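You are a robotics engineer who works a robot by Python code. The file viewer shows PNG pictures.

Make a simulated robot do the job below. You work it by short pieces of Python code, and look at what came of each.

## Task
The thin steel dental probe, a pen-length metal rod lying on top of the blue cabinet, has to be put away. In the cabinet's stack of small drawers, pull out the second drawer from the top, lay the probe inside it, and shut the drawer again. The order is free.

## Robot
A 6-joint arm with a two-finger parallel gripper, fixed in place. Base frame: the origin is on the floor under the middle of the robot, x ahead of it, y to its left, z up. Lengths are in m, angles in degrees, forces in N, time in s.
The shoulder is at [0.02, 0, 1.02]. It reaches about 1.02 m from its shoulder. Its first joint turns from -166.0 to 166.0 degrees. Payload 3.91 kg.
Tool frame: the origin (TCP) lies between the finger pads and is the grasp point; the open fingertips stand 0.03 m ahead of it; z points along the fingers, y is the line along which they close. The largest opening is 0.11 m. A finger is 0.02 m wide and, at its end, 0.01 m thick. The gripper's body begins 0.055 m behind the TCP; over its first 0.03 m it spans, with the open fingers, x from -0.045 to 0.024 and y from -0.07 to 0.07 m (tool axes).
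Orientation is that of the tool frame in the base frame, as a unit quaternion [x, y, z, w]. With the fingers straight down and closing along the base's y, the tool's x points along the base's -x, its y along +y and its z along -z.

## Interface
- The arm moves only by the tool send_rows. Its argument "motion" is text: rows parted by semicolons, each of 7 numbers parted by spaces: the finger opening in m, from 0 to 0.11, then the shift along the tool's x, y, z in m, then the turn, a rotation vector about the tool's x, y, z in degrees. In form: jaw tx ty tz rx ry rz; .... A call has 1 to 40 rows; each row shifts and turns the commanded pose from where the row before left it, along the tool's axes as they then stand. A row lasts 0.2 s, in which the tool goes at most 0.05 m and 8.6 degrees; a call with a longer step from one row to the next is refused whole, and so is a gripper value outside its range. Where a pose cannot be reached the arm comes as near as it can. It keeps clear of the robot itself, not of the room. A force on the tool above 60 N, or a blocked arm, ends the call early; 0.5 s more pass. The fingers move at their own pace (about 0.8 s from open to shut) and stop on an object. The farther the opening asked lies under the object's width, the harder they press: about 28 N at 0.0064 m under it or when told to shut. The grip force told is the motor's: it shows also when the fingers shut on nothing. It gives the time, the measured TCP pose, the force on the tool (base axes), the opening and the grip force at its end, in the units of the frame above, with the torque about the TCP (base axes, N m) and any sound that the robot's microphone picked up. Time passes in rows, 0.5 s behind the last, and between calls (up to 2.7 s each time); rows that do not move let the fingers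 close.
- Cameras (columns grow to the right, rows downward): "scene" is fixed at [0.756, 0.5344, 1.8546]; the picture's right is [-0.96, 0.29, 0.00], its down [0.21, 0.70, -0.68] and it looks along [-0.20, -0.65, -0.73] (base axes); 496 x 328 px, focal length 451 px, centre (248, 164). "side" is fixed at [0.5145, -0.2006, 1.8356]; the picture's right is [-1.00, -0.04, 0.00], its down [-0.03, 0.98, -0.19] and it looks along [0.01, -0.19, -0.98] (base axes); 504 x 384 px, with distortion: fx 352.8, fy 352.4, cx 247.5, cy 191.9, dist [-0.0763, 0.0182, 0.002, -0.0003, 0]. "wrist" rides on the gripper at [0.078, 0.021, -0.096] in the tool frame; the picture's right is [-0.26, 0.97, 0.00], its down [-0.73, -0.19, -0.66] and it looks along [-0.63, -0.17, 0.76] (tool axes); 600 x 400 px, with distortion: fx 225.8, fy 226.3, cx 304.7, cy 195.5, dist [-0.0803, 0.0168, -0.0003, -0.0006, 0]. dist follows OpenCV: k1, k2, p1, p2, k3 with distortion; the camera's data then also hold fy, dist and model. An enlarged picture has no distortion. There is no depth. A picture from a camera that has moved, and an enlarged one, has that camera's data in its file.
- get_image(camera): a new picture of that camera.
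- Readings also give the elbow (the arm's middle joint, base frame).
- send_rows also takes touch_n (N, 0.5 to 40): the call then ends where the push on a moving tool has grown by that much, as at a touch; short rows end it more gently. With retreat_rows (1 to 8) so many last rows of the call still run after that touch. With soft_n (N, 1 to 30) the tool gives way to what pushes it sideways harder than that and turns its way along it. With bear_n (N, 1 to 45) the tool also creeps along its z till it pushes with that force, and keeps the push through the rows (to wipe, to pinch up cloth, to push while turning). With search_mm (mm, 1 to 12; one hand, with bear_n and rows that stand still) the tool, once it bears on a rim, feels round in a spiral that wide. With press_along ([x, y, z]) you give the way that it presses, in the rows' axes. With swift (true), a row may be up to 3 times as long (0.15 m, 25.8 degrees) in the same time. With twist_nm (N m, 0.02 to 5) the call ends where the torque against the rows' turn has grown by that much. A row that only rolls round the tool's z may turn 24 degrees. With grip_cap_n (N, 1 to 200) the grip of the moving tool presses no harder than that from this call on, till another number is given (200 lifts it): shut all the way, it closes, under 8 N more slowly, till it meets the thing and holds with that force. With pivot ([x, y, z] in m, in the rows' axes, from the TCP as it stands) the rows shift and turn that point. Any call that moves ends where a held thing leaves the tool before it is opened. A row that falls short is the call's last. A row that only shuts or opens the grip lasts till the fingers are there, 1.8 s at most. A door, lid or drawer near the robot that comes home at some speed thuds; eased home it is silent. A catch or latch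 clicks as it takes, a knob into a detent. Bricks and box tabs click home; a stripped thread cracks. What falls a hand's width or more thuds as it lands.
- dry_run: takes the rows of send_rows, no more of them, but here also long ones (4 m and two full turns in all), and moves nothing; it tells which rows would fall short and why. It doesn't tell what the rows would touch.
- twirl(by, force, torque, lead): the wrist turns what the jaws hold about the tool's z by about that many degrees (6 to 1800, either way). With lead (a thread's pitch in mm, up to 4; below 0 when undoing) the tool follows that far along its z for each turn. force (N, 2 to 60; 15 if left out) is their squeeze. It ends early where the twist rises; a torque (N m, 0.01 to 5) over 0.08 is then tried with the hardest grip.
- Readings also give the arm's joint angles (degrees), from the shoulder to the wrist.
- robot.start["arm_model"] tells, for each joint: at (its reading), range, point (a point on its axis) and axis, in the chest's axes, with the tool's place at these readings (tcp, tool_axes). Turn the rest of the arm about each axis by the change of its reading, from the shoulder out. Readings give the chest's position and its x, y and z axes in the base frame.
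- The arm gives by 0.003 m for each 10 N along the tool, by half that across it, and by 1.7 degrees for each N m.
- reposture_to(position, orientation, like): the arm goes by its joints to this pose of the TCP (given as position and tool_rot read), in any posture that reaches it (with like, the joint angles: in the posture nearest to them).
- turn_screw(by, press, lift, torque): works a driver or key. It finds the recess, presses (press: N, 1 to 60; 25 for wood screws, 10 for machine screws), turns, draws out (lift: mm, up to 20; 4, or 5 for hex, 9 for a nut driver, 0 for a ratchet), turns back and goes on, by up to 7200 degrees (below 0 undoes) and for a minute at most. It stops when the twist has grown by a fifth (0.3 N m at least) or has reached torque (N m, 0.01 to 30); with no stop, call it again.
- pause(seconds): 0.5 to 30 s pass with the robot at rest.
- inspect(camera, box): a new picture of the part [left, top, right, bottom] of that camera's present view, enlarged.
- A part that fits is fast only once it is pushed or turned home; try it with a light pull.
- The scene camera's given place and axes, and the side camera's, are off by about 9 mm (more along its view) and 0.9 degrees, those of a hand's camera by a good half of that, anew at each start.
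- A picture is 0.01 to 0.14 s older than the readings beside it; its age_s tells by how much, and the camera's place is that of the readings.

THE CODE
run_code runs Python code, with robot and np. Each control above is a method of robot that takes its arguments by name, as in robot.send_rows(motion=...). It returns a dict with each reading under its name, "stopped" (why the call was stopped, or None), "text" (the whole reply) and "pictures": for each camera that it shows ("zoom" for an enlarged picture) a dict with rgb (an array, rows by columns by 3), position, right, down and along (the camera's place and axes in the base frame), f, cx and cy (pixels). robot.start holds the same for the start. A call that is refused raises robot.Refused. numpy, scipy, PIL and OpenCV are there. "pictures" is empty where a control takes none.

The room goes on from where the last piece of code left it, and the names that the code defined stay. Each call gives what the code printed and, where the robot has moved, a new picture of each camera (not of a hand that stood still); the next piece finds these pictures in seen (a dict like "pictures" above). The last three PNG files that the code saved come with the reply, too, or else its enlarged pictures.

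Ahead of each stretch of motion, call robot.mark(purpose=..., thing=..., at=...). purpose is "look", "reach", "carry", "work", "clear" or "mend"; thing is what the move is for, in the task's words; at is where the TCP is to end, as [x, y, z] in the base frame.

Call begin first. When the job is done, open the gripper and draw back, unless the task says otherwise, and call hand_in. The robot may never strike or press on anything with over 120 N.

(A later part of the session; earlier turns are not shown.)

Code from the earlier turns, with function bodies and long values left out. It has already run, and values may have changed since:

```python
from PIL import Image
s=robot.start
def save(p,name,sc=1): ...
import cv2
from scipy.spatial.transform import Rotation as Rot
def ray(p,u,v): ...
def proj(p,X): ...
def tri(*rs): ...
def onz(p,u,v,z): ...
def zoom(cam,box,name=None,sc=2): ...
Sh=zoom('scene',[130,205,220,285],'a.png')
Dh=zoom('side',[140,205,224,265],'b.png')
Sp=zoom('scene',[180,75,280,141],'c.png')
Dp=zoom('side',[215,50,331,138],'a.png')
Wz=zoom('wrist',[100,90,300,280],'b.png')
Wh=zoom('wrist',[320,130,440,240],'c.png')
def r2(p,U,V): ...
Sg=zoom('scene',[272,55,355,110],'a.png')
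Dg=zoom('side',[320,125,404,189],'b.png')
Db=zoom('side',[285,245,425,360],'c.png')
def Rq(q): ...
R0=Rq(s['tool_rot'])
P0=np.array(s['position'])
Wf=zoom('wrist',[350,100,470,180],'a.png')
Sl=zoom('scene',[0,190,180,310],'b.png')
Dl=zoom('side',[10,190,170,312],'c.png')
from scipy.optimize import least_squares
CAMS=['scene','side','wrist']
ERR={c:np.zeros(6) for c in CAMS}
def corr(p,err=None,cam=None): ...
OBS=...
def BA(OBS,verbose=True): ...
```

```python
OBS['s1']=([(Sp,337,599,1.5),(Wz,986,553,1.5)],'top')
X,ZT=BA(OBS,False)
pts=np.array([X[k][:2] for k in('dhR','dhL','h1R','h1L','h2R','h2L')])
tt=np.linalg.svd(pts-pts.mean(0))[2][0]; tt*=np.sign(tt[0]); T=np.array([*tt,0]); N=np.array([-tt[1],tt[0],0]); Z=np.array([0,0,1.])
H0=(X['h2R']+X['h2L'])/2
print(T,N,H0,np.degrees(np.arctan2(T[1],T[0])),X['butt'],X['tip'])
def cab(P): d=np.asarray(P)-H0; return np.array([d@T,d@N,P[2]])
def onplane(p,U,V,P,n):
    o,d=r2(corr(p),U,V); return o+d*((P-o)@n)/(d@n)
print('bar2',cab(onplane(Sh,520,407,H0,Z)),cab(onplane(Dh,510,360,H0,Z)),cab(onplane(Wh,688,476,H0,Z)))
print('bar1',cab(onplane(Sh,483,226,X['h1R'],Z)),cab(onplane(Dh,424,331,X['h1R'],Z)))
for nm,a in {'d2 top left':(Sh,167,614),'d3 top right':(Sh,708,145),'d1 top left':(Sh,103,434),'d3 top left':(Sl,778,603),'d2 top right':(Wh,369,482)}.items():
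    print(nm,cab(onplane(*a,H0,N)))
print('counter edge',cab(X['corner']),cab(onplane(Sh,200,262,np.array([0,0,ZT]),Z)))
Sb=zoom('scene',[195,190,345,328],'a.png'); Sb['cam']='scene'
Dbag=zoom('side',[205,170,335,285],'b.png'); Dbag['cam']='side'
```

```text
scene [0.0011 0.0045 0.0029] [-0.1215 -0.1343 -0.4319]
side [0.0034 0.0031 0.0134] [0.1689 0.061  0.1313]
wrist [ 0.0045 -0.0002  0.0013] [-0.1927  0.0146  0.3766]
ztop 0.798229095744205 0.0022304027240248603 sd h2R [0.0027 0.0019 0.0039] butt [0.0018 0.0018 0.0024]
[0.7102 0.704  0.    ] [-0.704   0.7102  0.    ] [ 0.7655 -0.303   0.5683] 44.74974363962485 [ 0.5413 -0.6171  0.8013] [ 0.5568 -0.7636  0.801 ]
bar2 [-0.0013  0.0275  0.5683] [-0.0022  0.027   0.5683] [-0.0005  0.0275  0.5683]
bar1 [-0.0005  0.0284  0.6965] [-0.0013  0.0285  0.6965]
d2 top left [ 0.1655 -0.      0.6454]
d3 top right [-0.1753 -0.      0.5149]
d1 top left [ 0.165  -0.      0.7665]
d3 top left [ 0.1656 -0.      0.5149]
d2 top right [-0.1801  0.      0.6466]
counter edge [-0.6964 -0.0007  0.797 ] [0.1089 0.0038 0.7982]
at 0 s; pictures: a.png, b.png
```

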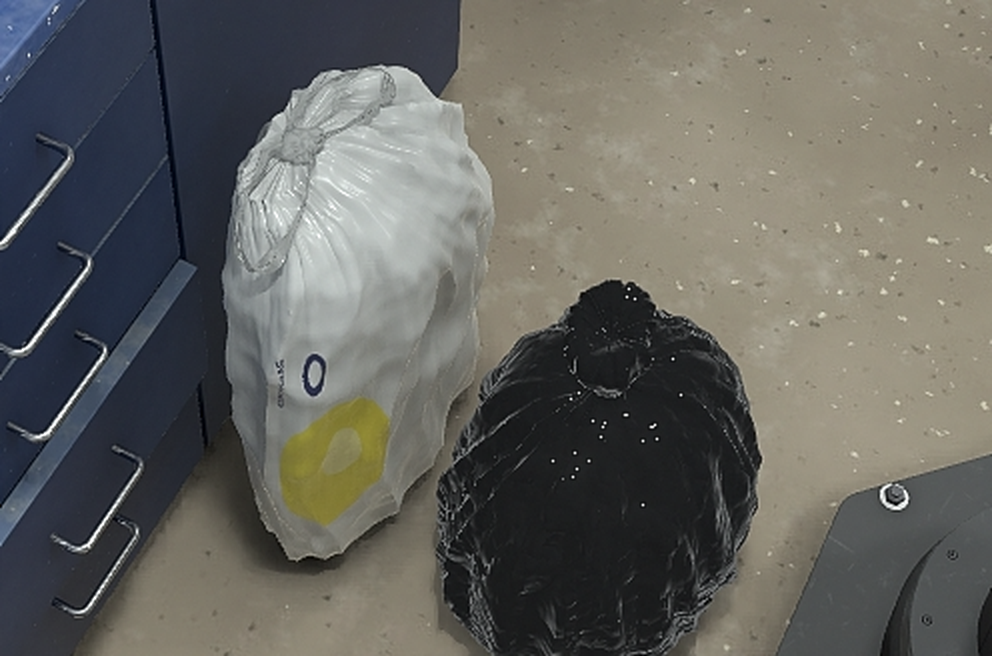

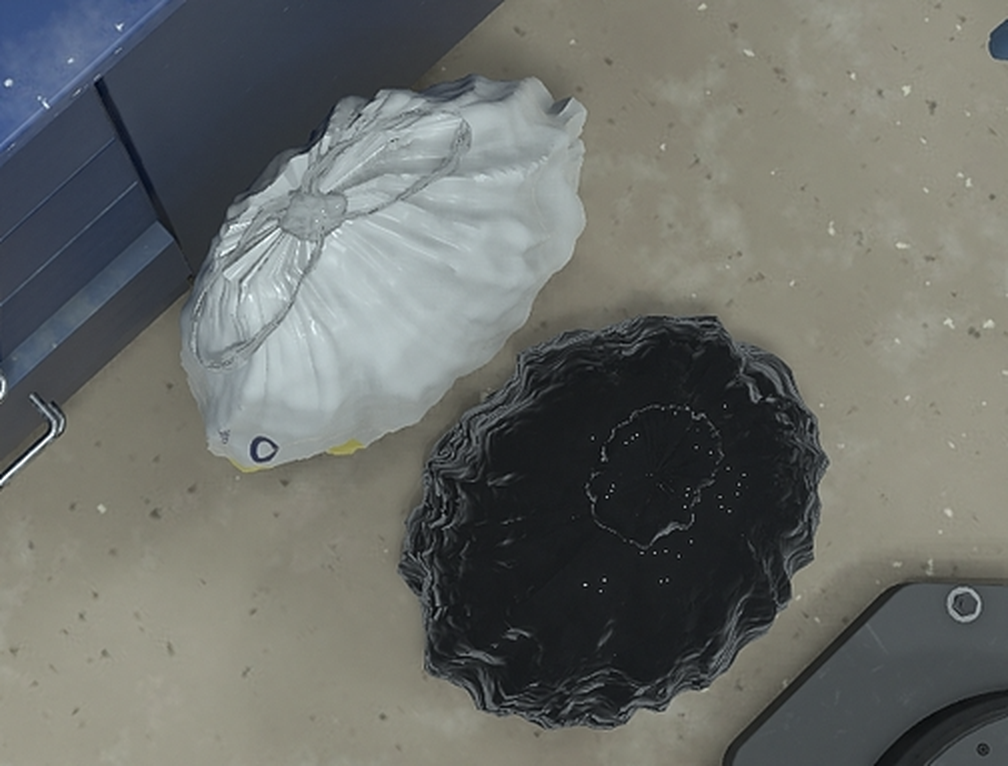

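```python
k,e=tri(r2(corr(Sb),299,143),r2(corr(Dbag),314,212),r2(corr(Wh),322,92)); print('knot',k,cab(k),e)
k,e=tri(r2(corr(Sb),610,335),r2(corr(Dbag),655,472)); print('black',k,cab(k),e)
am=s['arm_model']; CH=np.array(s['chest position'])
JI=[0,1,3,4,5,6]
AX=[np.array(am['axis'][i])/np.linalg.norm(am['axis'][i]) for i in JI]; PT=[np.array(am['point'][i])+CH for i in JI]; Q0=np.array([am['at'][i] for i in JI]); RNG=np.array([am['range'][i] for i in JI])
def fk(q,full=False):
    R=np.eye(3);t=np.zeros(3);ps=[]
    for a,p,d in zip(AX,PT,np.radians(q-Q0)):
        ps.append(R@p+t)
        r=Rot.from_rotvec(a*d).as_matrix(); t=t+R@(p-r@p); R=R@r
    P=R@(np.array(am['tcp'])+CH)+t; RR=R@np.array(am['tool_axes']).T
    return (P,RR,ps) if full else (P,RR)
def ik(P,R,q):
    def f(q):
        p,r=fk(q); return np.concatenate([p-P,0.3*Rot.from_matrix(r@R.T).as_rotvec()])
    so=least_squares(f,q); return so.x,np.linalg.norm(so.fun)
def Rpitch(deg,sgn=1):
    a=np.radians(deg); z=-N*np.cos(a)-Z*np.sin(a); x=-T*sgn; return np.stack([x,np.cross(z,x),z],1)
def W(t,n,z): P=H0+t*T+n*N; P[2]=z; return P
from scipy.interpolate import CubicSpline, PchipInterpolator
from scipy.spatial.transform import Slerp, RotationSpline
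def plan(wps,vmax=0.04,wmax=7.5,ease=3):
    """wps: list of (P,R,jaw); smooth path through them, returns list of poses"""
    Ps=np.array([w[0] for w in wps]); Rs=Rot.from_matrix([w[1] for w in wps]); J=np.array([w[2] for w in wps])
    seg=np.maximum(np.linalg.norm(np.diff(Ps,axis=0),axis=1)/vmax,np.degrees((Rs[:-1].inv()*Rs[1:]).magnitude())/wmax)+1e-6
    u=np.r_[0,np.cumsum(seg)]
    fp=PchipInterpolator(u,np.stack([Ps@T,Ps@N,Ps[:,2]],1)); B=np.stack([T,N,Z])
    fr=Slerp(u,Rs)
    uu=np.linspace(0,u[-1],600); pp=fp(uu)@B; rr=fr(uu)
    c=np.r_[0,np.cumsum(np.maximum(np.linalg.norm(np.diff(pp,axis=0),axis=1)/vmax,np.degrees((rr[:-1].inv()*rr[1:]).magnitude())/wmax)+1e-9)]
    n=1
    while True:
        i=np.arange(n); v=np.minimum(1,np.minimum((i+1)/(ease+1),(n-i)/(ease+1)))
        if v.sum()>=c[-1]: break
        n+=1
    ui=np.clip(np.interp(np.cumsum(v)/v.sum()*c[-1],c,uu),0,u[-1])
    return [(fp(x)@B,fr(x).as_matrix(),float(np.interp(x,u,J))) for x in ui]
def rows(start,poses):
    P,R=start[:2]; out=[]
    for p,r,j in poses:
        d=R.T@(p-P); w=np.degrees(Rot.from_matrix(R.T@r).as_rotvec())
        out.append(f"{j:.4f} {d[0]:.5f} {d[1]:.5f} {d[2]:.5f} {w[0]:.3f} {w[1]:.3f} {w[2]:.3f}"); P,R=p,r
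    return '; '.join(out)
def check(poses,q,every=1):
    for i,(p,r,j) in enumerate(poses):
        q2,e=ik(p,r,q); ps=fk(q2,True)[2]
        if i%every==0 or i==len(poses)-1: print(i,cab(p).round(3),q2.round(0),'dq',np.abs(q2-q).max().round(0),'err',round(e,4),'wrist',cab(ps[4]).round(2),'elb',cab(ps[2]).round(2))
        q=q2
    return q
for pit in (0,20,30,40):
    print('pitch',pit)
    Rh=Rpitch(pit); bar=W(-0.001,0.028,H0[2]); G=bar-Rh[:,2]*0.018
    ps=plan([(P0,R0,.11),(G-Rh[:,2]*0.08,Rh,.04)]); q=check(ps,Q0,4)
    q=check(plan([(G,Rh,0),(G+N*0.24,Rh,0)]),q,4)
```

```text
knot [ 0.5402 -0.4153  0.5058] [-0.239   0.0789  0.5058] [0.0005174765306903064, 0.0003048023741311687, 0.0002367732239665972]
black [ 0.3213 -0.2836  0.3323] [-0.3018  0.3265  0.3323] [0.00023179488267627887, 0.00023179488267632256]
pitch 0
0 [-0.456  0.229  1.017] [ 60.  28.  85.  -0.  66. -61.] dq 2.0 err 0.0 wrist [-0.45  0.23  1.22] elb [-0.36  0.58  1.4 ]
4 [-0.367  0.209  0.93 ] [ 49.  29. 100.  -9.  33. -49.] dq 10.0 err 0.0 wrist [-0.35  0.27  1.12] elb [-0.33  0.56  1.4 ]
8 [-0.259  0.184  0.823] [  33.   44.  107. -116.   19.   62.] dq 33.0 err 0.0 wrist [-0.23  0.31  0.98] elb [-0.26  0.48  1.34]
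12 [-0.15   0.16   0.716] [  19.   67.   98. -139.   50.   88.] dq 7.0 err 0.0 wrist [-0.12  0.34  0.81] elb [-0.15  0.4   1.21]
16 [-0.042  0.135  0.608] [  10.   93.   73. -140.   71.   83.] dq 8.0 err 0.0 wrist [-0.03  0.34  0.64] elb [-0.07  0.4   1.03]
19 [-0.001  0.126  0.568] [   8.  103.   59. -141.   75.   78.] dq 3.0 err 0.0 wrist [-0.    0.33  0.57] elb [-0.06  0.41  0.96]
0 [-0.001  0.055  0.568] [  12.  105.   46. -143.   67.   74.] dq 12.0 err 0.0 wrist [-0.    0.26  0.57] elb [-0.09  0.39  0.94]
4 [-0.001  0.166  0.568] [   5.  102.   64. -139.   79.   81.] dq 5.0 err 0.0 wrist [-0.    0.37  0.57] elb [-0.05  0.42  0.96]
8 [-0.001  0.277  0.568] [  -6.  101.   76. -129.   88.   88.] dq 2.0 err 0.0 wrist [-0.    0.48  0.57] elb [0.01 0.48 0.97]
9 [-0.001  0.286  0.568] [  -6.  101.   77. -128.   89.   88.] dq 1.0 err 0.0 wrist [-0.    0.49  0.57] elb [0.01 0.48 0.97]
pitch 20
0 [-0.455  0.229  1.017] [ 60.  28.  85.  -0.  66. -61.] dq 2.0 err 0.0 wrist [-0.45  0.23  1.22] elb [-0.36  0.58  1.4 ]
4 [-0.361  0.206  0.931] [ 49.  30.  98.  -7.  37. -53.] dq 9.0 err 0.0 wrist [-0.34  0.26  1.13] elb [-0.33  0.56  1.4 ]
8 [-0.246  0.179  0.826] [ 33.  43. 103. -78.  14.  22.] dq 34.0 err 0.0 wrist [-0.22  0.29  1.  ] elb [-0.26  0.48  1.35]
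12 [-0.131  0.151  0.72 ] [  20.   63.   96. -132.   35.   77.] dq 6.0 err 0.0 wrist [-0.11  0.31  0.85] elb [-0.16  0.41  1.23]
16 [-0.023  0.125  0.622] [  10.   84.   76. -136.   52.   77.] dq 5.0 err 0.0 wrist [-0.02  0.31  0.7 ] elb [-0.08  0.4   1.09]
18 [-0.001  0.12   0.602] [   9.   89.   71. -137.   54.   75.] dq 2.0 err 0.0 wrist [-0.    0.31  0.67] elb [-0.07  0.4   1.06]
0 [-0.001  0.053  0.574] [  13.   95.   56. -136.   47.   69.] dq 15.0 err 0.0 wrist [-0.    0.25  0.64] elb [-0.09  0.39  1.01]
4 [-0.001  0.165  0.574] [   6.   91.   74. -136.   59.   79.] dq 5.0 err 0.0 wrist [-0.    0.36  0.64] elb [-0.05  0.42  1.04]
8 [-0.001  0.276  0.574] [  -4.   90.   86. -130.   68.   87.] dq 2.0 err 0.0 wrist [-0.    0.47  0.64] elb [0.   0.47 1.05]
9 [-0.001  0.285  0.574] [  -5.   90.   87. -129.   68.   88.] dq 1.0 err 0.0 wrist [-0.    0.48  0.64] elb [0.01 0.47 1.05]
pitch 30
0 [-0.455  0.229  1.017] [ 60.  28.  85.  -0.  66. -61.] dq 2.0 err 0.0 wrist [-0.45  0.23  1.22] elb [-0.36  0.58  1.4 ]
4 [-0.361  0.205  0.935] [ 49.  30.  96.  -5.  41. -54.] dq 8.0 err 0.0 wrist [-0.35  0.25  1.13] elb [-0.33  0.55  1.4 ]
8 [-0.246  0.175  0.833] [ 34.  42. 101. -47.  15. -10.] dq 20.0 err 0.0 wrist [-0.22  0.27  1.01] elb [-0.27  0.48  1.35]
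12 [-0.131  0.146  0.732] [  21.   60.   94. -121.   25.   64.] dq 8.0 err 0.0 wrist [-0.11  0.29  0.88] elb [-0.17  0.42  1.25]
16 [-0.023  0.118  0.636] [  12.   79.   77. -131.   40.   70.] dq 4.0 err 0.0 wrist [-0.02  0.29  0.75] elb [-0.09  0.4   1.13]
18 [-0.001  0.113  0.617] [  10.   83.   73. -132.   42.   69.] dq 2.0 err 0.0 wrist [-0.    0.29  0.72] elb [-0.08  0.4   1.1 ]
0 [-0.001  0.052  0.577] [  14.   91.   58. -130.   36.   63.] dq 15.0 err 0.0 wrist [-0.    0.23  0.68] elb [-0.1   0.38  1.04]
4 [-0.001  0.164  0.577] [   7.   87.   76. -133.   47.   75.] dq 5.0 err 0.0 wrist [-0.    0.34  0.68] elb [-0.06  0.41  1.07]
8 [-0.001  0.275  0.577] [  -2.   86.   89. -130.   56.   85.] dq 2.0 err 0.0 wrist [-0.    0.45  0.68] elb [-0.01  0.46  1.08]
9 [-0.001  0.284  0.577] [  -3.   86.   90. -129.   57.   86.] dq 1.0 err 0.0 wrist [-0.    0.46  0.68] elb [-0.    0.46  1.08]
pitch 40
0 [-0.455  0.229  1.017] [ 60.  28.  85.  -0.  67. -61.] dq 2.0 err 0.0 wrist [-0.45  0.23  1.22] elb [-0.36  0.58  1.4 ]
4 [-0.361  0.203  0.938] [ 49.  31.  94.  -4.  44. -56.] dq 7.0 err 0.0 wrist [-0.35  0.24  1.14] elb [-0.33  0.55  1.39]
8 [-0.246  0.171  0.84 ] [ 35.  42.  97. -27.  20. -31.] dq 10.0 err 0.0 wrist [-0.23  0.25  1.03] elb [-0.27  0.49  1.35]
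12 [-0.131  0.139  0.742] [ 23.  58.  91. -96.  17.  38.] dq 15.0 err 0.0 wrist [-0.12  0.26  0.91] elb [-0.19  0.43  1.27]
16 [-0.023  0.109  0.65 ] [  13.   75.   76. -119.   27.   57.] dq 4.0 err 0.0 wrist [-0.02  0.26  0.79] elb [-0.11  0.4   1.15]
18 [-0.001  0.103  0.631] [  12.   79.   72. -121.   29.   57.] dq 1.0 err 0.0 wrist [-0.    0.26  0.76] elb [-0.09  0.4   1.13]
0 [-0.001  0.05   0.58 ] [  15.   89.   57. -115.   26.   48.] dq 15.0 err 0.0 wrist [-0.    0.21  0.71] elb [-0.1   0.38  1.06]
4 [-0.001  0.162  0.58 ] [   8.   83.   76. -127.   35.   69.] dq 5.0 err 0.0 wrist [-0.    0.32  0.71] elb [-0.07  0.41  1.1 ]
8 [-0.001  0.273  0.58 ] [  -0.   81.   90. -128.   44.   81.] dq 2.0 err 0.0 wrist [-0.    0.43  0.71] elb [-0.02  0.45  1.11]
9 [-0.001  0.282  0.58 ] [  -1.   81.   91. -128.   45.   82.] dq 1.0 err 0.0 wrist [-0.    0.44  0.71] elb [-0.02  0.46  1.11]
at 0 s; pictures: none, as the robot has not moved
```

```python
k,e=tri(r2(corr(Sb),257,272),r2(corr(Dbag),220,366),r2(corr(Wh),533,118)); print('loop end',cab(k),e)
Rh=Rpitch(25); bar=W(-0.001,0.028,H0[2]); G=bar-Rh[:,2]*0.018
ps=plan([(P0,R0,.11),(W(-0.13,0.16,0.79),Rpitch(56),.07),(G-Rh[:,2]*0.06,Rh,.036)],vmax=0.042)
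q=check(ps,Q0,1)
m=rows((P0,R0),ps)
print(robot.dry_run(motion=m)['text'])
```

```text
loop end [-0.1388  0.1043  0.4807] [0.003853191410757699, 0.0023767405029689404, 0.002840057390273318]
0 [-0.453  0.229  1.019] [ 60.  27.  85.  -0.  67. -61.] dq 1.0 err 0.0 wrist [-0.45  0.23  1.22] elb [-0.36  0.58  1.4 ]
1 [-0.435  0.227  1.011] [ 58.  27.  87.  -0.  64. -61.] dq 3.0 err 0.0 wrist [-0.43  0.24  1.22] elb [-0.35  0.58  1.41]
2 [-0.407  0.223  0.998] [ 55.  27.  90.  -1.  59. -61.] dq 5.0 err 0.0 wrist [-0.4   0.24  1.2 ] elb [-0.34  0.58  1.41]
3 [-0.372  0.218  0.979] [ 51.  27.  93.  -2.  52. -60.] dq 7.0 err 0.0 wrist [-0.36  0.25  1.18] elb [-0.33  0.58  1.41]
4 [-0.337  0.212  0.958] [ 46.  28.  95.  -4.  46. -58.] dq 7.0 err 0.0 wrist [-0.33  0.25  1.16] elb [-0.32  0.57  1.4 ]
5 [-0.303  0.205  0.936] [ 42.  30.  97.  -6.  39. -57.] dq 7.0 err 0.0 wrist [-0.29  0.26  1.13] elb [-0.31  0.56  1.4 ]
6 [-0.27   0.198  0.913] [ 38.  32.  98. -10.  33. -54.] dq 7.0 err 0.0 wrist [-0.26  0.26  1.11] elb [-0.29  0.54  1.39]
7 [-0.238  0.191  0.889] [ 35.  35.  99. -16.  26. -49.] dq 6.0 err 0.0 wrist [-0.23  0.27  1.08] elb [-0.28  0.53  1.38]
8 [-0.207  0.183  0.864] [ 31.  39.  99. -25.  21. -41.] dq 9.0 err 0.0 wrist [-0.2   0.27  1.05] elb [-0.26  0.51  1.37]
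9 [-0.178  0.175  0.837] [ 28.  43.  98. -40.  16. -28.] dq 15.0 err 0.0 wrist [-0.17  0.27  1.02] elb [-0.24  0.49  1.35]
10 [-0.149  0.166  0.809] [ 25.  47.  97. -63.  13.  -7.] dq 23.0 err 0.0 wrist [-0.15  0.27  0.98] elb [-0.22  0.47  1.33]
11 [-0.121  0.157  0.781] [ 22.  52.  95. -95.  13.  24.] dq 32.0 err 0.0 wrist [-0.12  0.28  0.95] elb [-0.19  0.45  1.3 ]
12 [-0.096  0.147  0.75 ] [  19.   58.   93. -118.   19.   49.] dq 26.0 err 0.0 wrist [-0.1   0.28  0.9 ] elb [-0.17  0.43  1.27]
13 [-0.072  0.137  0.719] [  17.   64.   90. -128.   26.   61.] dq 12.0 err 0.0 wrist [-0.07  0.29  0.86] elb [-0.14  0.42  1.23]
14 [-0.05   0.127  0.686] [  15.   70.   85. -132.   33.   67.] dq 7.0 err 0.0 wrist [-0.05  0.29  0.81] elb [-0.12  0.41  1.19]
15 [-0.029  0.116  0.653] [  13.   77.   79. -134.   39.   70.] dq 7.0 err 0.0 wrist [-0.03  0.29  0.76] elb [-0.1   0.4   1.14]
16 [-0.015  0.107  0.627] [  12.   82.   74. -134.   43.   71.] dq 5.0 err 0.0 wrist [-0.01  0.29  0.73] elb [-0.09  0.4   1.1 ]
17 [-0.005  0.102  0.61 ] [  11.   86.   70. -135.   45.   71.] dq 4.0 err 0.0 wrist [-0.01  0.29  0.7 ] elb [-0.08  0.4   1.08]
18 [-0.001  0.099  0.601] [  11.   88.   68. -135.   46.   71.] dq 2.0 err 0.0 wrist [-0.    0.28  0.69] elb [-0.08  0.4   1.07]
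every row is in reach
at 0 s; pictures: scene, wrist, side
```

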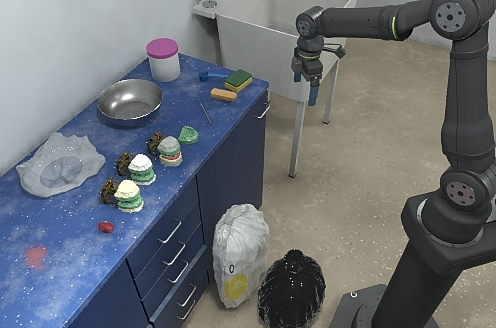

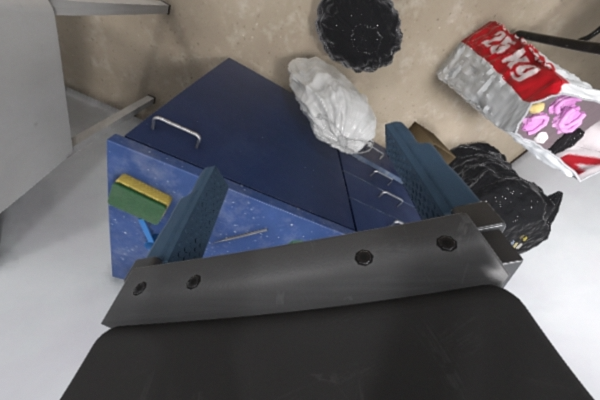

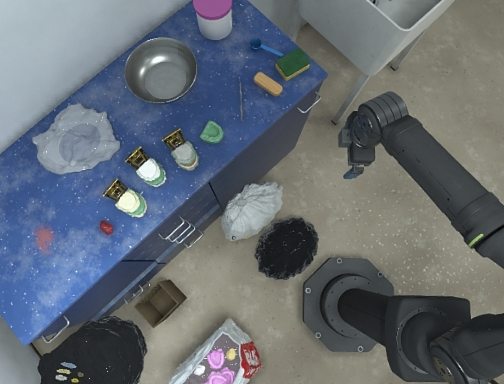

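```python
def maxdq(poses,q):
    mx=0;m5=999
    for p,r,j in poses:
        q2,e=ik(p,r,q); mx=max(mx,np.abs(q2-q).max()); m5=min(m5,abs(q2[4])); q=q2
    return round(mx,1),round(m5,1),len(poses)
best=None
for via in [(-0.08,0.19,0.77,60),(-0.06,0.19,0.76,58),(-0.09,0.2,0.76,58)]:
    ps=plan([(P0,R0,.11),(W(*via[:3]),Rpitch(via[3]),.065),(G-Rh[:,2]*0.06,Rh,.036)],vmax=0.042,wmax=5.5)
    r=maxdq(ps,Q0); print(via,r)
    if best is None or r[0]<best[0]: best=(r[0],ps)
ps=best[1]
CMD=[P0,R0,.11]
def state(r):
    P=np.array(r['position']);R=Rq(r['tool_rot']);F=np.array(r['contact_force'])
    print(r['text']); print('cab',cab(P),'F(t,n,z)',np.array([F@T,F@N,F[2]]).round(1),'pos err',P-CMD[0],'rot err',np.degrees(Rot.from_matrix(R@CMD[1].T).as_rotvec()).round(2))
def go(ps,**kw):
    global CMD,last
    r=robot.send_rows(motion=rows(CMD,ps),**kw); last=r
    CMD=list(ps[-1]); state(r)
    if r['stopped']: CMD=[np.array(r['position']),Rq(r['tool_rot']),ps[-1][2]]
    return r
def qnow(): return np.array(last['joint angles'])[JI]
robot.mark(purpose='reach',thing='handle of the second drawer from the top',at=G.tolist())
r=go(ps)
```

```text
(-0.08, 0.19, 0.77, 60) (np.float64(30.7), np.float64(14.8), 21)
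(-0.06, 0.19, 0.76, 58) (np.float64(24.4), np.float64(16.3), 21)
(-0.09, 0.2, 0.76, 58) (np.float64(25.0), np.float64(14.2), 21)
time: 4.7
position: [0.6965, -0.2354, 0.6015]
tool_rot: [-0.32, 0.78, -0.497, 0.203]
contact_force: [-0.1, 0.2, 0.2]
wrist_torque: [-0.01, 0.03, 0.0]
width: 0.0373
gripper_force: 0.1
joint angles: [10.6, 88.0, 0.0, 67.6, -134.1, 46.3, 70.8]
elbow: [0.4307, -0.0787, 1.0648]
joints allow a turn about the tool's z of: [100.0, -240.0]
chest position: [-0.0002, -0.0004, 1.0185]
chest axes: [[1.0, 0.0, 0.0], [0.0, 1.0, 0.0], [0.0, 0.0, 1.0]]
cab [-0.0015  0.0966  0.6015] F(t,n,z) [0.1 0.2 0.2] pos err [ 0.0012 -0.0018  0.0002] rot err [-0.04  0.07 -0.19]
at 5 s; pictures: scene, wrist, side
```

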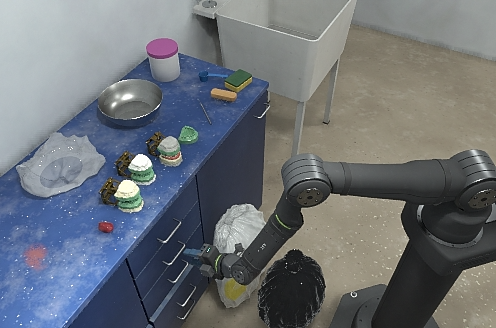

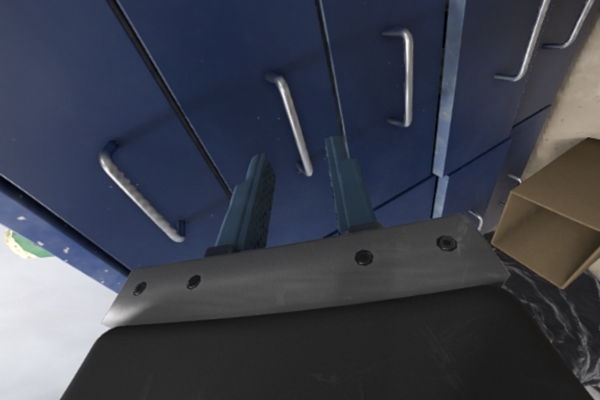

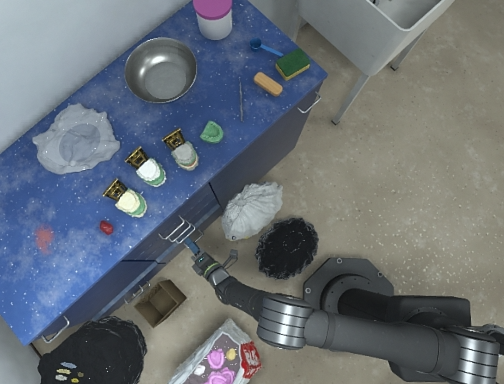

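```python
def overlay(p,pts,name,sc=2,cam=None):
    im=np.array(Image.fromarray(np.asarray(p['rgb']).astype(np.uint8)).resize((p['rgb'].shape[1]*sc,p['rgb'].shape[0]*sc),Image.LANCZOS))
    uv=proj(corr(p,cam=cam),np.array(pts))*sc
    for u,v in uv:
        if abs(u)<5000 and abs(v)<5000: cv2.circle(im,(int(round(u)),int(round(v))),3,(255,0,0),1)
    Image.fromarray(im).save(name); return uv.round(0)
def zoom(cam,box,name=None,sc=2):
    p=robot.inspect(camera=cam,box=box)['pictures']['zoom']; p['cam']=cam
    if name: save(p,name,sc)
    return p
P1=np.array(r['position']);R1=Rq(r['tool_rot']);w1=r['width']
tips=[P1+R1@[a*0.009,b*w1/2,0.03] for a in(1,-1) for b in (1,-1)]
hp=[X[k] for k in('h1R','h1L','h2R','h2L','h3R','h3L')]+[bar+T*d for d in(-.03,0,.03)]
W2=zoom('wrist',[80,10,440,250]); S2=zoom('scene',[145,215,235,290]); D2=zoom('side',[145,210,229,274])
print(overlay(W2,hp+tips,'a.png'),overlay(S2,hp+tips,'b.png'),overlay(D2,hp+tips,'c.png'))
```

```text
[[ 143.  449.]
 [ 376.  698.]
 [ 651.  243.]
 [ 742.  517.]
 [1019.   94.]
 [1022.  379.]
 [ 704.  309.]
 [ 739.  423.]
 [ 767.  516.]
 [ 807.  460.]
 [ 633.  501.]
 [ 824.  531.]
 [ 663.  567.]] [[355.  35.]
 [211. 213.]
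 [393. 234.]
 [260. 407.]
 [426. 395.]
 [300. 565.]
 [436. 288.]
 [391. 348.]
 [345. 410.]
 [515. 379.]
 [471. 312.]
 [488. 416.]
 [443. 349.]] [[414.  66.]
 [171. 283.]
 [495. 119.]
 [277. 315.]
 [556. 159.]
 [356. 338.]
 [525. 214.]
 [450. 283.]
 [374. 351.]
 [581. 382.]
 [527. 336.]
 [535. 423.]
 [480. 378.]]
at 5 s; pictures: a.png, b.png, c.png
```

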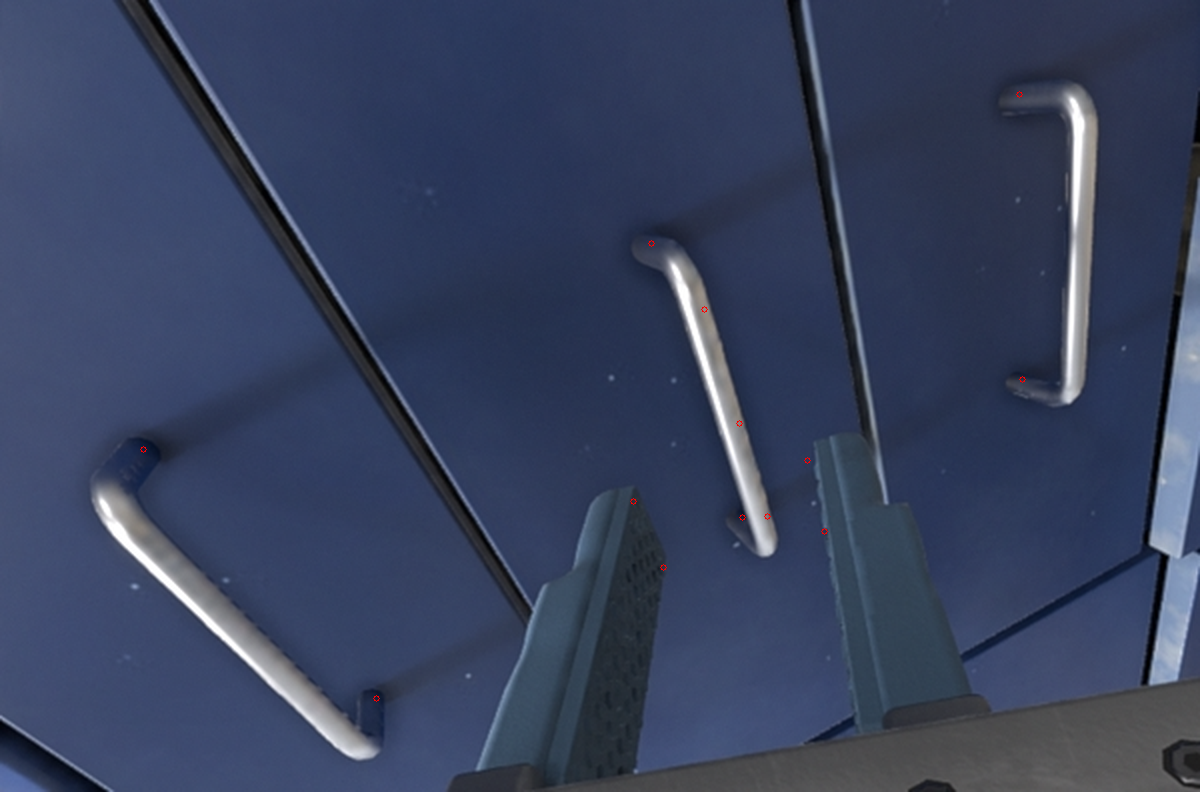

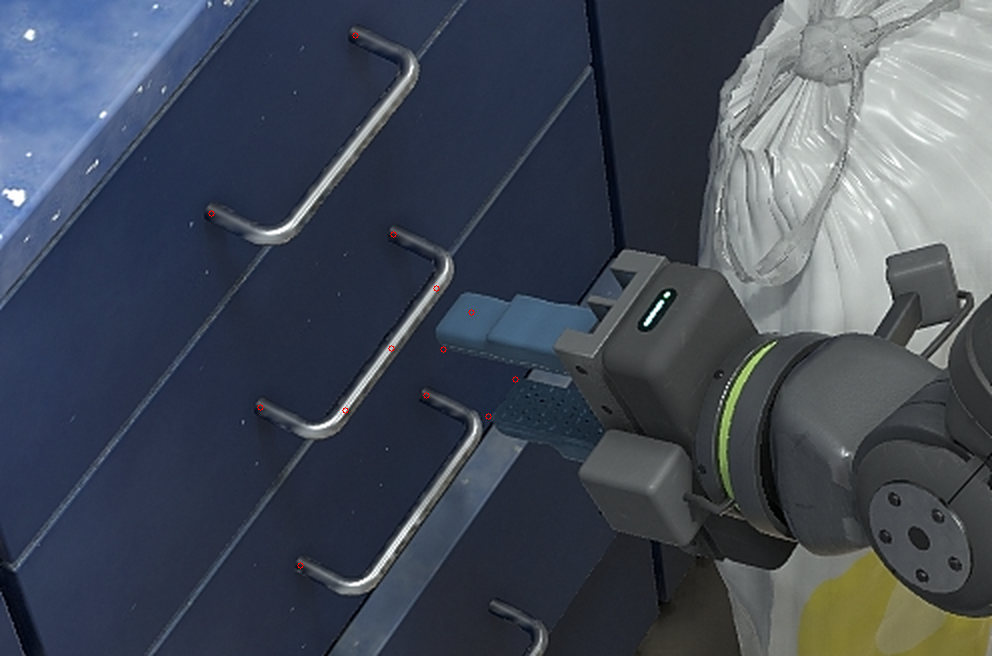

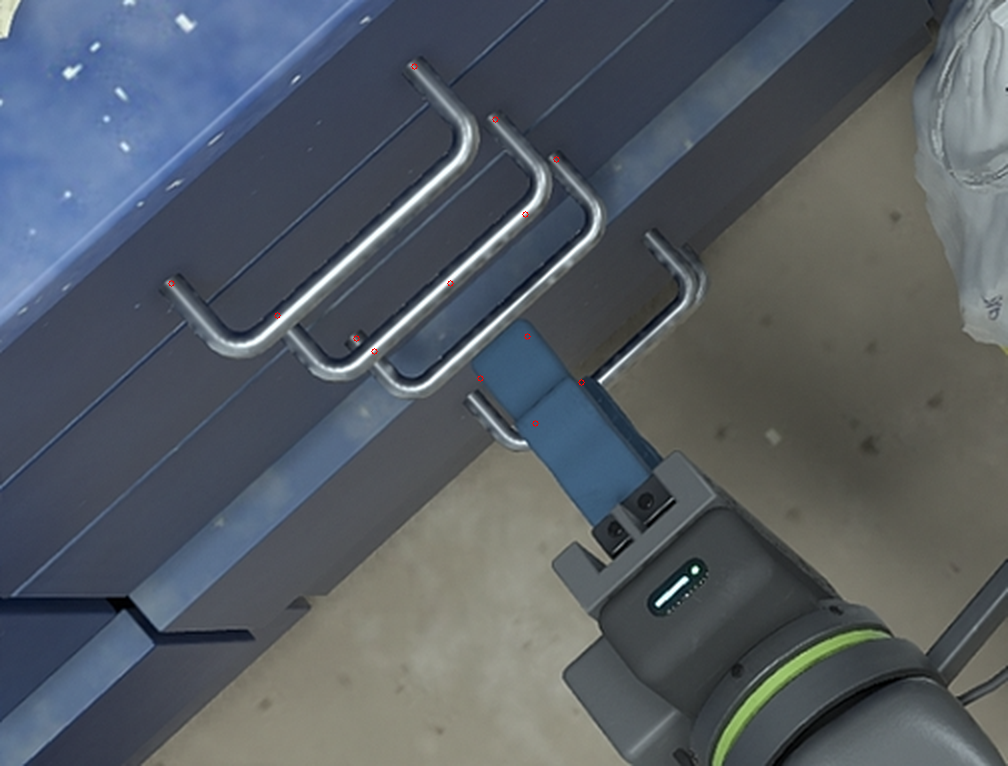

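```python
G2=G+Z*0.0013+N*0.0012
robot.mark(purpose='reach',thing='handle of the second drawer from the top',at=G2.tolist())
ps=plan([(CMD[0],CMD[1],.028),(G2,Rh,.028)],vmax=0.018,ease=2)+[(G2,Rh,0.028),(G2,Rh,0.0)]
r=go(ps)
```

```text
time: 7.2
position: [0.7333, -0.2755, 0.5788]
tool_rot: [-0.318, 0.78, -0.499, 0.203]
contact_force: [0.6, -0.9, 2.7]
mean force: [0.1, -0.44, 1.45]
wrist_torque: [-0.01, -0.01, -0.11]
width: 0.0068
gripper_force: 27.8
joint angles: [13.6, 93.7, 0.0, 55.4, -132.6, 40.8, 65.3]
elbow: [0.4314, -0.0984, 1.0244]
joints allow a turn about the tool's z of: [100.0, -230.0]
chest position: [-0.0003, -0.0004, 1.0185]
chest axes: [[1.0, 0.0, 0.0001], [0.0, 1.0, 0.0], [-0.0001, 0.0, 1.0]]
cab [-0.0035  0.0422  0.5788] F(t,n,z) [-0.2 -1.1  2.7] pos err [ 0.0005 -0.0042  0.0016] rot err [-0.17 -0.11 -0.41]
at 7 s; pictures: scene, wrist, side
```

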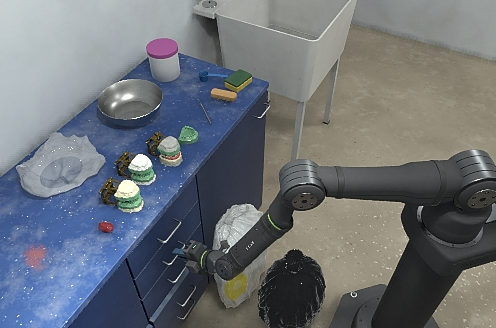

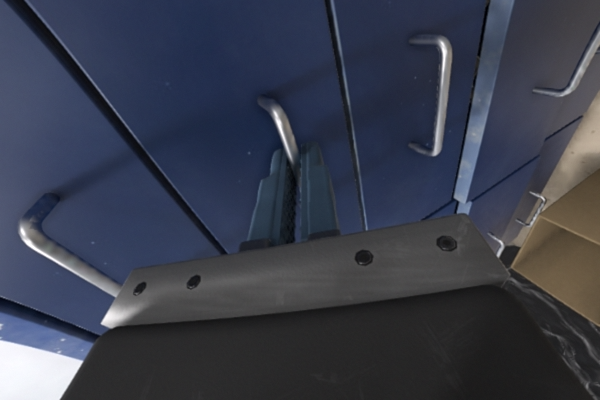

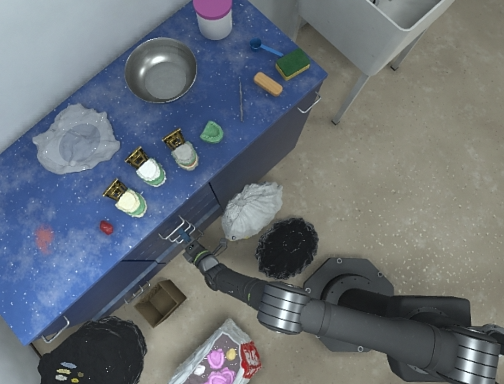

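```python
def here():
    global CMD
    CMD=[np.array(last['position']),Rq(last['tool_rot']),CMD[2]]; return CMD[0],CMD[1]
Pg,Rg=here()
end=Pg+N*0.22
robot.mark(purpose='work',thing='second drawer from the top',at=end.tolist())
ps=plan([(Pg,Rg,0),(end,Rg,0)],vmax=0.02,ease=4)
r=go(ps,soft_n=8)
```

```text
time: 10.9
position: [0.5796, -0.1201, 0.5786]
tool_rot: [-0.318, 0.78, -0.5, 0.205]
contact_force: [2.3, -1.3, 1.5]
wrist_torque: [-0.06, -0.07, -0.11]
width: 0.0068
gripper_force: 28.3
joint angles: [-1.8, 87.9, 0.0, 86.3, -130.5, 61.4, 85.2]
elbow: [0.436, 0.0117, 1.0652]
joints allow a turn about the tool's z of: [80.0, -250.0]
chest position: [-0.0002, -0.0004, 1.0185]
chest axes: [[1.0, 0.0, 0.0], [0.0, 1.0, 0.0], [0.0, 0.0, 1.0]]
cab [-0.0033  0.2608  0.5786] F(t,n,z) [ 0.7 -2.5  1.5] pos err [ 0.0012 -0.0008 -0.0002] rot err [-0.02 -0.22  0.09]
at 11 s; pictures: scene, wrist, side
```

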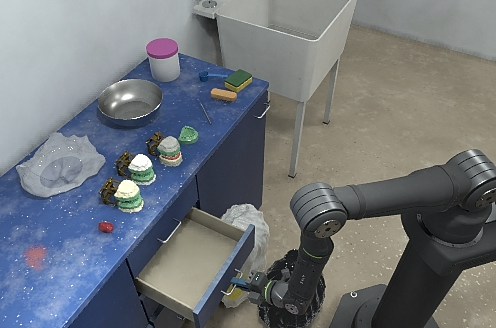

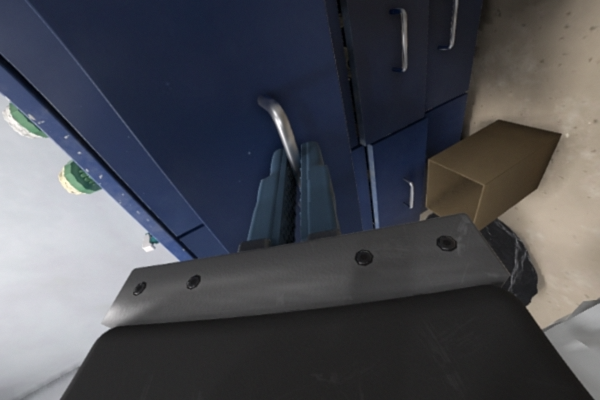

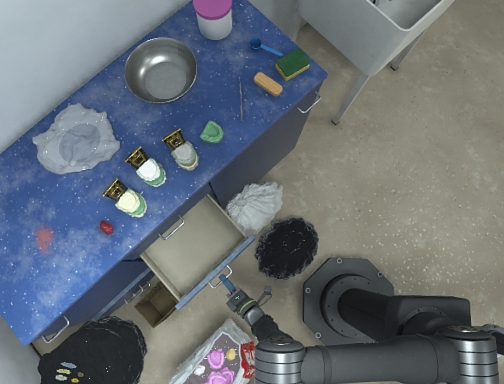

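```python
Popen,Ropen=here()
S3=zoom('scene',[115,195,285,328],'a.png'); D3=zoom('side',[120,180,280,315],'b.png')
Dpr=zoom('side',[200,70,284,134],'c.png')
```

```text
at 11 s; pictures: a.png, b.png, c.png
```

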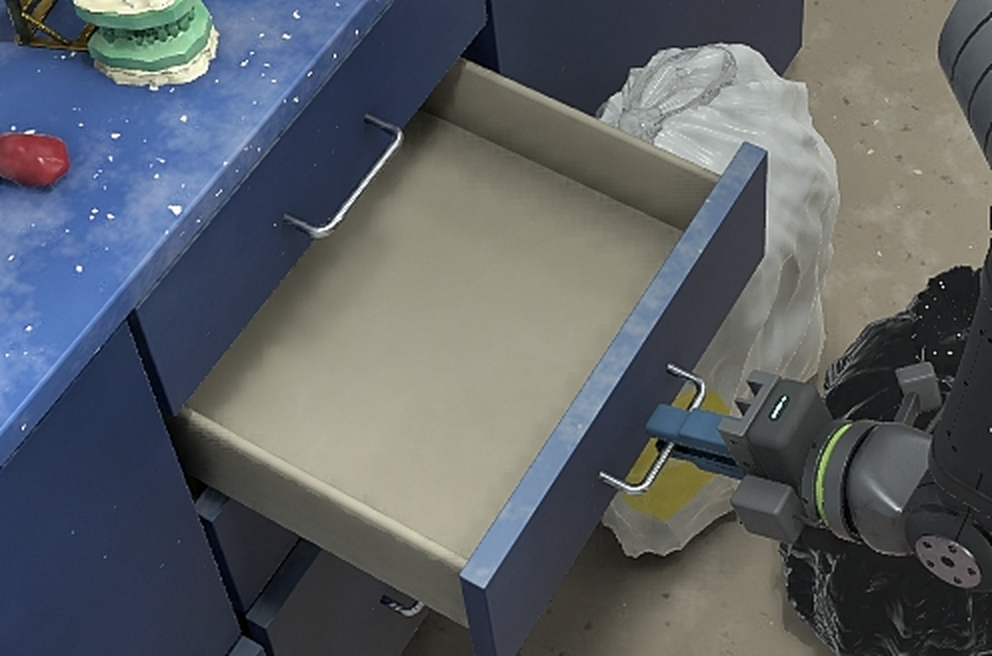

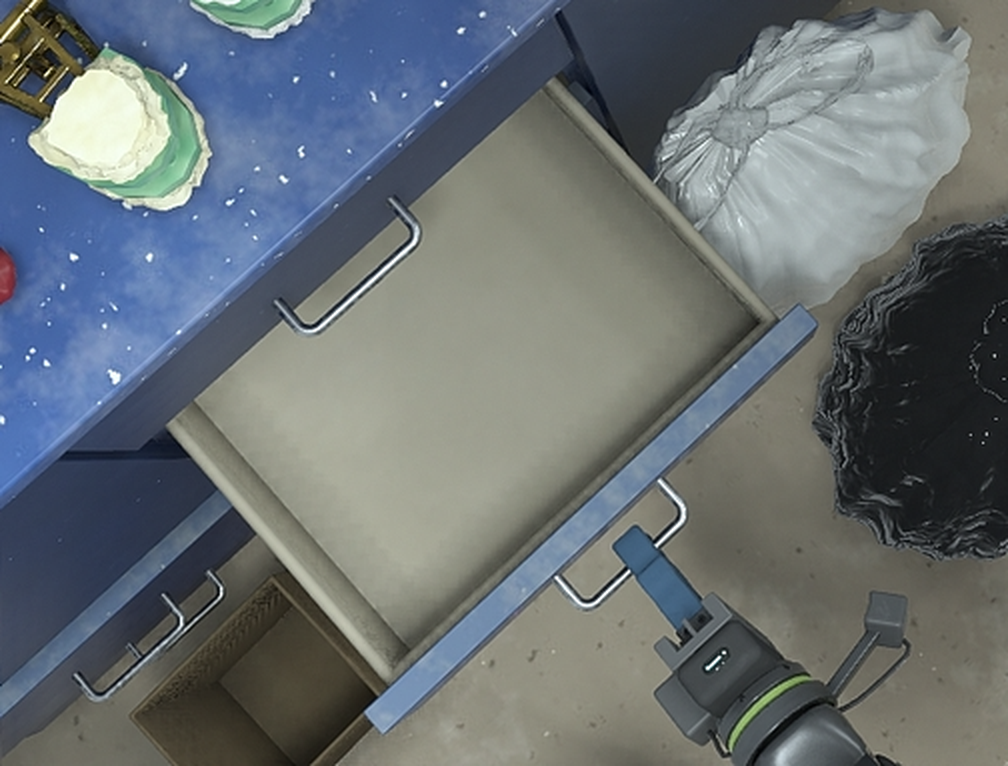

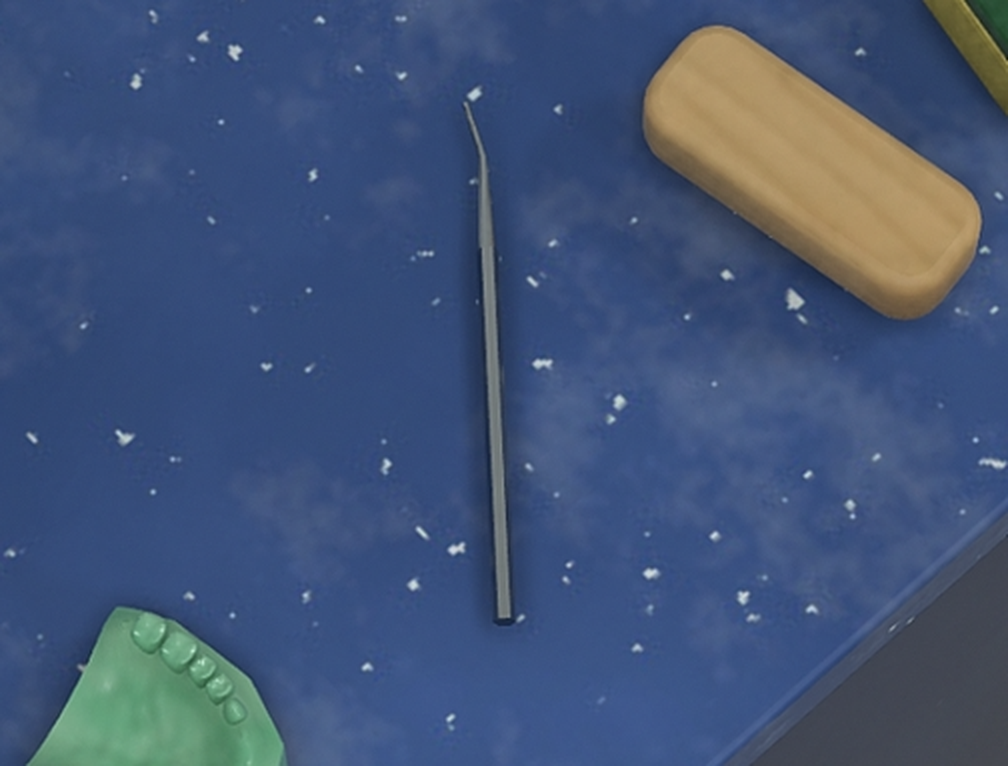

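```python
for nm,a,b in [('front TR out',(767,151),(817,324)),('front TR in',(745,142),(799,305)),('front TL out',(484,588),(385,733)),('front TL in',(460,574),(366,712)),('side R top out',(722,176),(777,319)),('side L top in',(468,560),(394,675))]:
    k,e=tri(r2(corr(S3),*a),r2(corr(D3),*b)); print(nm,cab(k),round(e[0],4))
for z in (0.52,0.53,0.54,0.55,0.56):
    print(z,'R floor edge scene',cab(onplane(S3,550,170,Z*z,Z))[:2],'side',cab(onplane(D3,740,305,Z*z,Z))[:2],'L floor edge side',cab(onplane(D3,408,646,Z*z,Z))[:2])
for z in (0.6,0.61,0.62):
    print(z,'R top inner scene',cab(onplane(S3,715,182,Z*z,Z))[:2],'side',cab(onplane(D3,762,320,Z*z,Z))[:2])
zp=ZT+0.003
pb=onplane(Dpr,504,621,Z*zp,Z); pn=onplane(Dpr,487,248,Z*zp,Z); pt=onplane(Dpr,465,102,Z*zp,Z)
print(pb,pn,pt,np.linalg.norm(pn-pb),np.linalg.norm(onplane(Dpr,485,420,Z*zp,Z)-onplane(Dpr,506,420,Z*zp,Z)))
ax=(pn-pb)/np.linalg.norm(pn-pb); PG=pb+ax*0.06
Rp=np.stack([ax,np.cross(-Z,ax),-Z],1); print(PG,cab(PG),Rp)
Ppre=np.array([PG[0],PG[1],ZT+0.03+0.04])
back=Popen-Ropen[:,2]*0.04
Rmid=Rot.from_rotvec(Z*np.radians(8)).as_matrix()@Rpitch(68)
Rmid2=Rot.from_rotvec(Z*np.radians(38)).as_matrix()@Rpitch(90)
ps=[(Popen,Ropen,.028)]+plan([(Popen,Ropen,.028),(back,Ropen,.028),(W(-0.06,0.28,0.78),Rmid,.03),(W(-0.33,0.05,0.915),Rmid2,.035),(Ppre+Z*0.025,Rp,.035),(Ppre,Rp,.035)],vmax=0.042,wmax=6)
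q=check(ps,qnow())
print(robot.dry_run(motion=rows(CMD,ps))['text'])
```

```text
front TR out [-0.1772  0.2174  0.6425] 0.0006
front TR in [-0.1768  0.2016  0.6423] 0.0002
front TL out [0.164  0.2182 0.641 ] 0.0002
front TL in [0.1642 0.2021 0.6424] 0.0001
side R top out [-0.1615  0.1954  0.6182] 0.0022
side L top in [0.1452 0.1948 0.6171] 0.002
0.52 R floor edge scene [-0.1648  0.0497] side [-0.1553  0.1697] L floor edge side [0.1465 0.1847]
0.53 R floor edge scene [-0.1592  0.0538] side [-0.155   0.1703] L floor edge side [0.1445 0.1852]
0.54 R floor edge scene [-0.1535  0.058 ] side [-0.1546  0.1709] L floor edge side [0.1426 0.1857]
0.55 R floor edge scene [-0.1479  0.0622] side [-0.1543  0.1716] L floor edge side [0.1406 0.1862]
0.56 R floor edge scene [-0.1423  0.0663] side [-0.1539  0.1722] L floor edge side [0.1387 0.1868]
0.6 R top inner scene [-0.165   0.1856] side [-0.1562  0.1907]
0.61 R top inner scene [-0.159   0.1889] side [-0.1558  0.1912]
0.62 R top inner scene [-0.153   0.1923] side [-0.1554  0.1917]
[ 0.5412 -0.6169  0.8012] [ 0.5495 -0.7222  0.8012] [ 0.5569 -0.7644  0.8012] 0.10562702346334814 0.005559442780288109
[ 0.5459 -0.6767  0.8012] [-0.4191 -0.1108  0.8012] [[ 0.0786 -0.9969 -0.    ]
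 [-0.9969 -0.0786 -0.    ]
 [ 0.      0.     -1.    ]]
0 [-0.003  0.261  0.579] [  -2.   88.   86. -131.   61.   85.] dq 0.0 err 0.0 wrist [-0.    0.45  0.66] elb [-0.01  0.45  1.06]
1 [-0.003  0.271  0.582] [  -3.   87.   88. -130.   62.   86.] dq 1.0 err 0.0 wrist [-0.    0.46  0.67] elb [-0.01  0.46  1.07]
2 [-0.003  0.29   0.589] [  -5.   86.   90. -128.   63.   87.] dq 3.0 err 0.0 wrist [-0.    0.48  0.67] elb [0.   0.47 1.08]
3 [-0.004  0.297  0.606] [  -5.   83.   94. -129.   60.   87.] dq 4.0 err 0.0 wrist [-0.    0.48  0.7 ] elb [0.   0.48 1.1 ]
4 [-0.006  0.296  0.63 ] [  -3.   77.   98. -130.   53.   84.] dq 7.0 err 0.0 wrist [-0.01  0.47  0.74] elb [-0.02  0.47  1.14]
5 [-0.012  0.295  0.656] [  -1.   71.  101. -130.   45.   81.] dq 8.0 err 0.0 wrist [-0.02  0.45  0.79] elb [-0.04  0.47  1.19]
6 [-0.019  0.293  0.683] [   1.   65.  104. -129.   36.   76.] dq 8.0 err 0.0 wrist [-0.03  0.44  0.83] elb [-0.06  0.48  1.23]
7 [-0.028  0.29   0.711] [   4.   59.  105. -125.   28.   68.] dq 9.0 err 0.0 wrist [-0.04  0.42  0.87] elb [-0.09  0.48  1.26]
8 [-0.038  0.287  0.737] [   7.   53.  106. -113.   19.   52.] dq 16.0 err 0.0 wrist [-0.05  0.4   0.91] elb [-0.12  0.49  1.29]
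9 [-0.049  0.284  0.761] [ 10.  49. 105. -83.  13.  19.] dq 33.0 err 0.0 wrist [-0.06  0.38  0.94] elb [-0.14  0.5   1.32]
10 [-0.062  0.279  0.783] [ 13.  46. 104. -40.  14. -28.] dq 47.0 err 0.0 wrist [-0.07  0.35  0.97] elb [-0.17  0.5   1.33]
11 [-0.087  0.265  0.81 ] [ 17.  42. 103. -18.  18. -59.] dq 31.0 err 0.0 wrist [-0.1   0.33  1.  ] elb [-0.19  0.51  1.35]
12 [-0.117  0.245  0.831] [ 22.  40. 100.  -7.  24. -77.] dq 18.0 err 0.0 wrist [-0.13  0.3   1.03] elb [-0.22  0.51  1.36]
13 [-0.147  0.223  0.85 ] [ 27.  40.  97.  -2.  30. -89.] dq 12.0 err 0.0 wrist [-0.16  0.27  1.05] elb [-0.24  0.51  1.36]
14 [-0.177  0.199  0.866] [ 31.  40.  93.   0.  36. -98.] dq 9.0 err 0.0 wrist [-0.19  0.24  1.07] elb [-0.26  0.5   1.36]
15 [-0.207  0.174  0.88 ] [  35.   41.   88.    1.   42. -106.] dq 7.0 err 0.0 wrist [-0.22  0.21  1.08] elb [-0.27  0.49  1.36]
16 [-0.236  0.148  0.893] [  38.   42.   83.    2.   48. -112.] dq 6.0 err 0.0 wrist [-0.24  0.17  1.1 ] elb [-0.28  0.48  1.35]
17 [-0.266  0.12   0.903] [  41.   45.   76.    2.   54. -118.] dq 7.0 err 0.0 wrist [-0.27  0.14  1.11] elb [-0.3   0.47  1.34]
18 [-0.294  0.091  0.91 ] [  44.   48.   68.    1.   61. -123.] dq 8.0 err 0.0 wrist [-0.3   0.1   1.12] elb [-0.31  0.45  1.32]
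19 [-0.322  0.06   0.915] [  46.   53.   59.    0.   67. -128.] dq 9.0 err 0.0 wrist [-0.32  0.06  1.12] elb [-0.32  0.42  1.3 ]
20 [-0.346  0.027  0.915] [  48.   58.   49.   -0.   73. -132.] dq 10.0 err 0.0 wrist [-0.35  0.03  1.12] elb [-0.33  0.4   1.27]
21 [-0.367 -0.009  0.913] [  49.   64.   37.   -0.   78. -136.] dq 12.0 err 0.0 wrist [-0.37 -0.01  1.12] elb [-0.34  0.38  1.23]
22 [-0.387 -0.046  0.91 ] [  50.   73.   21.   -0.   86. -139.] dq 16.0 err 0.0 wrist [-0.39 -0.05  1.12] elb [-0.35  0.35  1.17]
23 [-0.405 -0.082  0.906] [  51.   88.   -8.   -0.  100. -142.] dq 30.0 err 0.0083 wrist [-0.4  -0.07  1.11] elb [-0.36  0.32  1.07]
24 [-0.418 -0.109  0.897] [  52.   88.   -8.   -0.   97. -146.] dq 3.0 err 0.0304 wrist [-0.41 -0.07  1.1 ] elb [-0.37  0.32  1.06]
25 [-0.419 -0.111  0.879] [  52.   90.   -8.   -0.   95. -147.] dq 1.0 err 0.0307 wrist [-0.41 -0.07  1.08] elb [-0.37  0.32  1.05]
26 [-0.419 -0.111  0.868] [  52.   90.   -8.   -0.   95. -147.] dq 1.0 err 0.0301 wrist [-0.41 -0.07  1.07] elb [-0.37  0.32  1.05]
would fall short: row 24, 25 (row 24: joint 3 at its end (1 is at the shoulder); short by 0.016 m and 1.0 degrees; no clear posture reaches the last pose from here; it does with the tool turned by [-19.0, -23.0, 0.0] degrees about the base axes)
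at 11 s; pictures: scene, wrist, side
```

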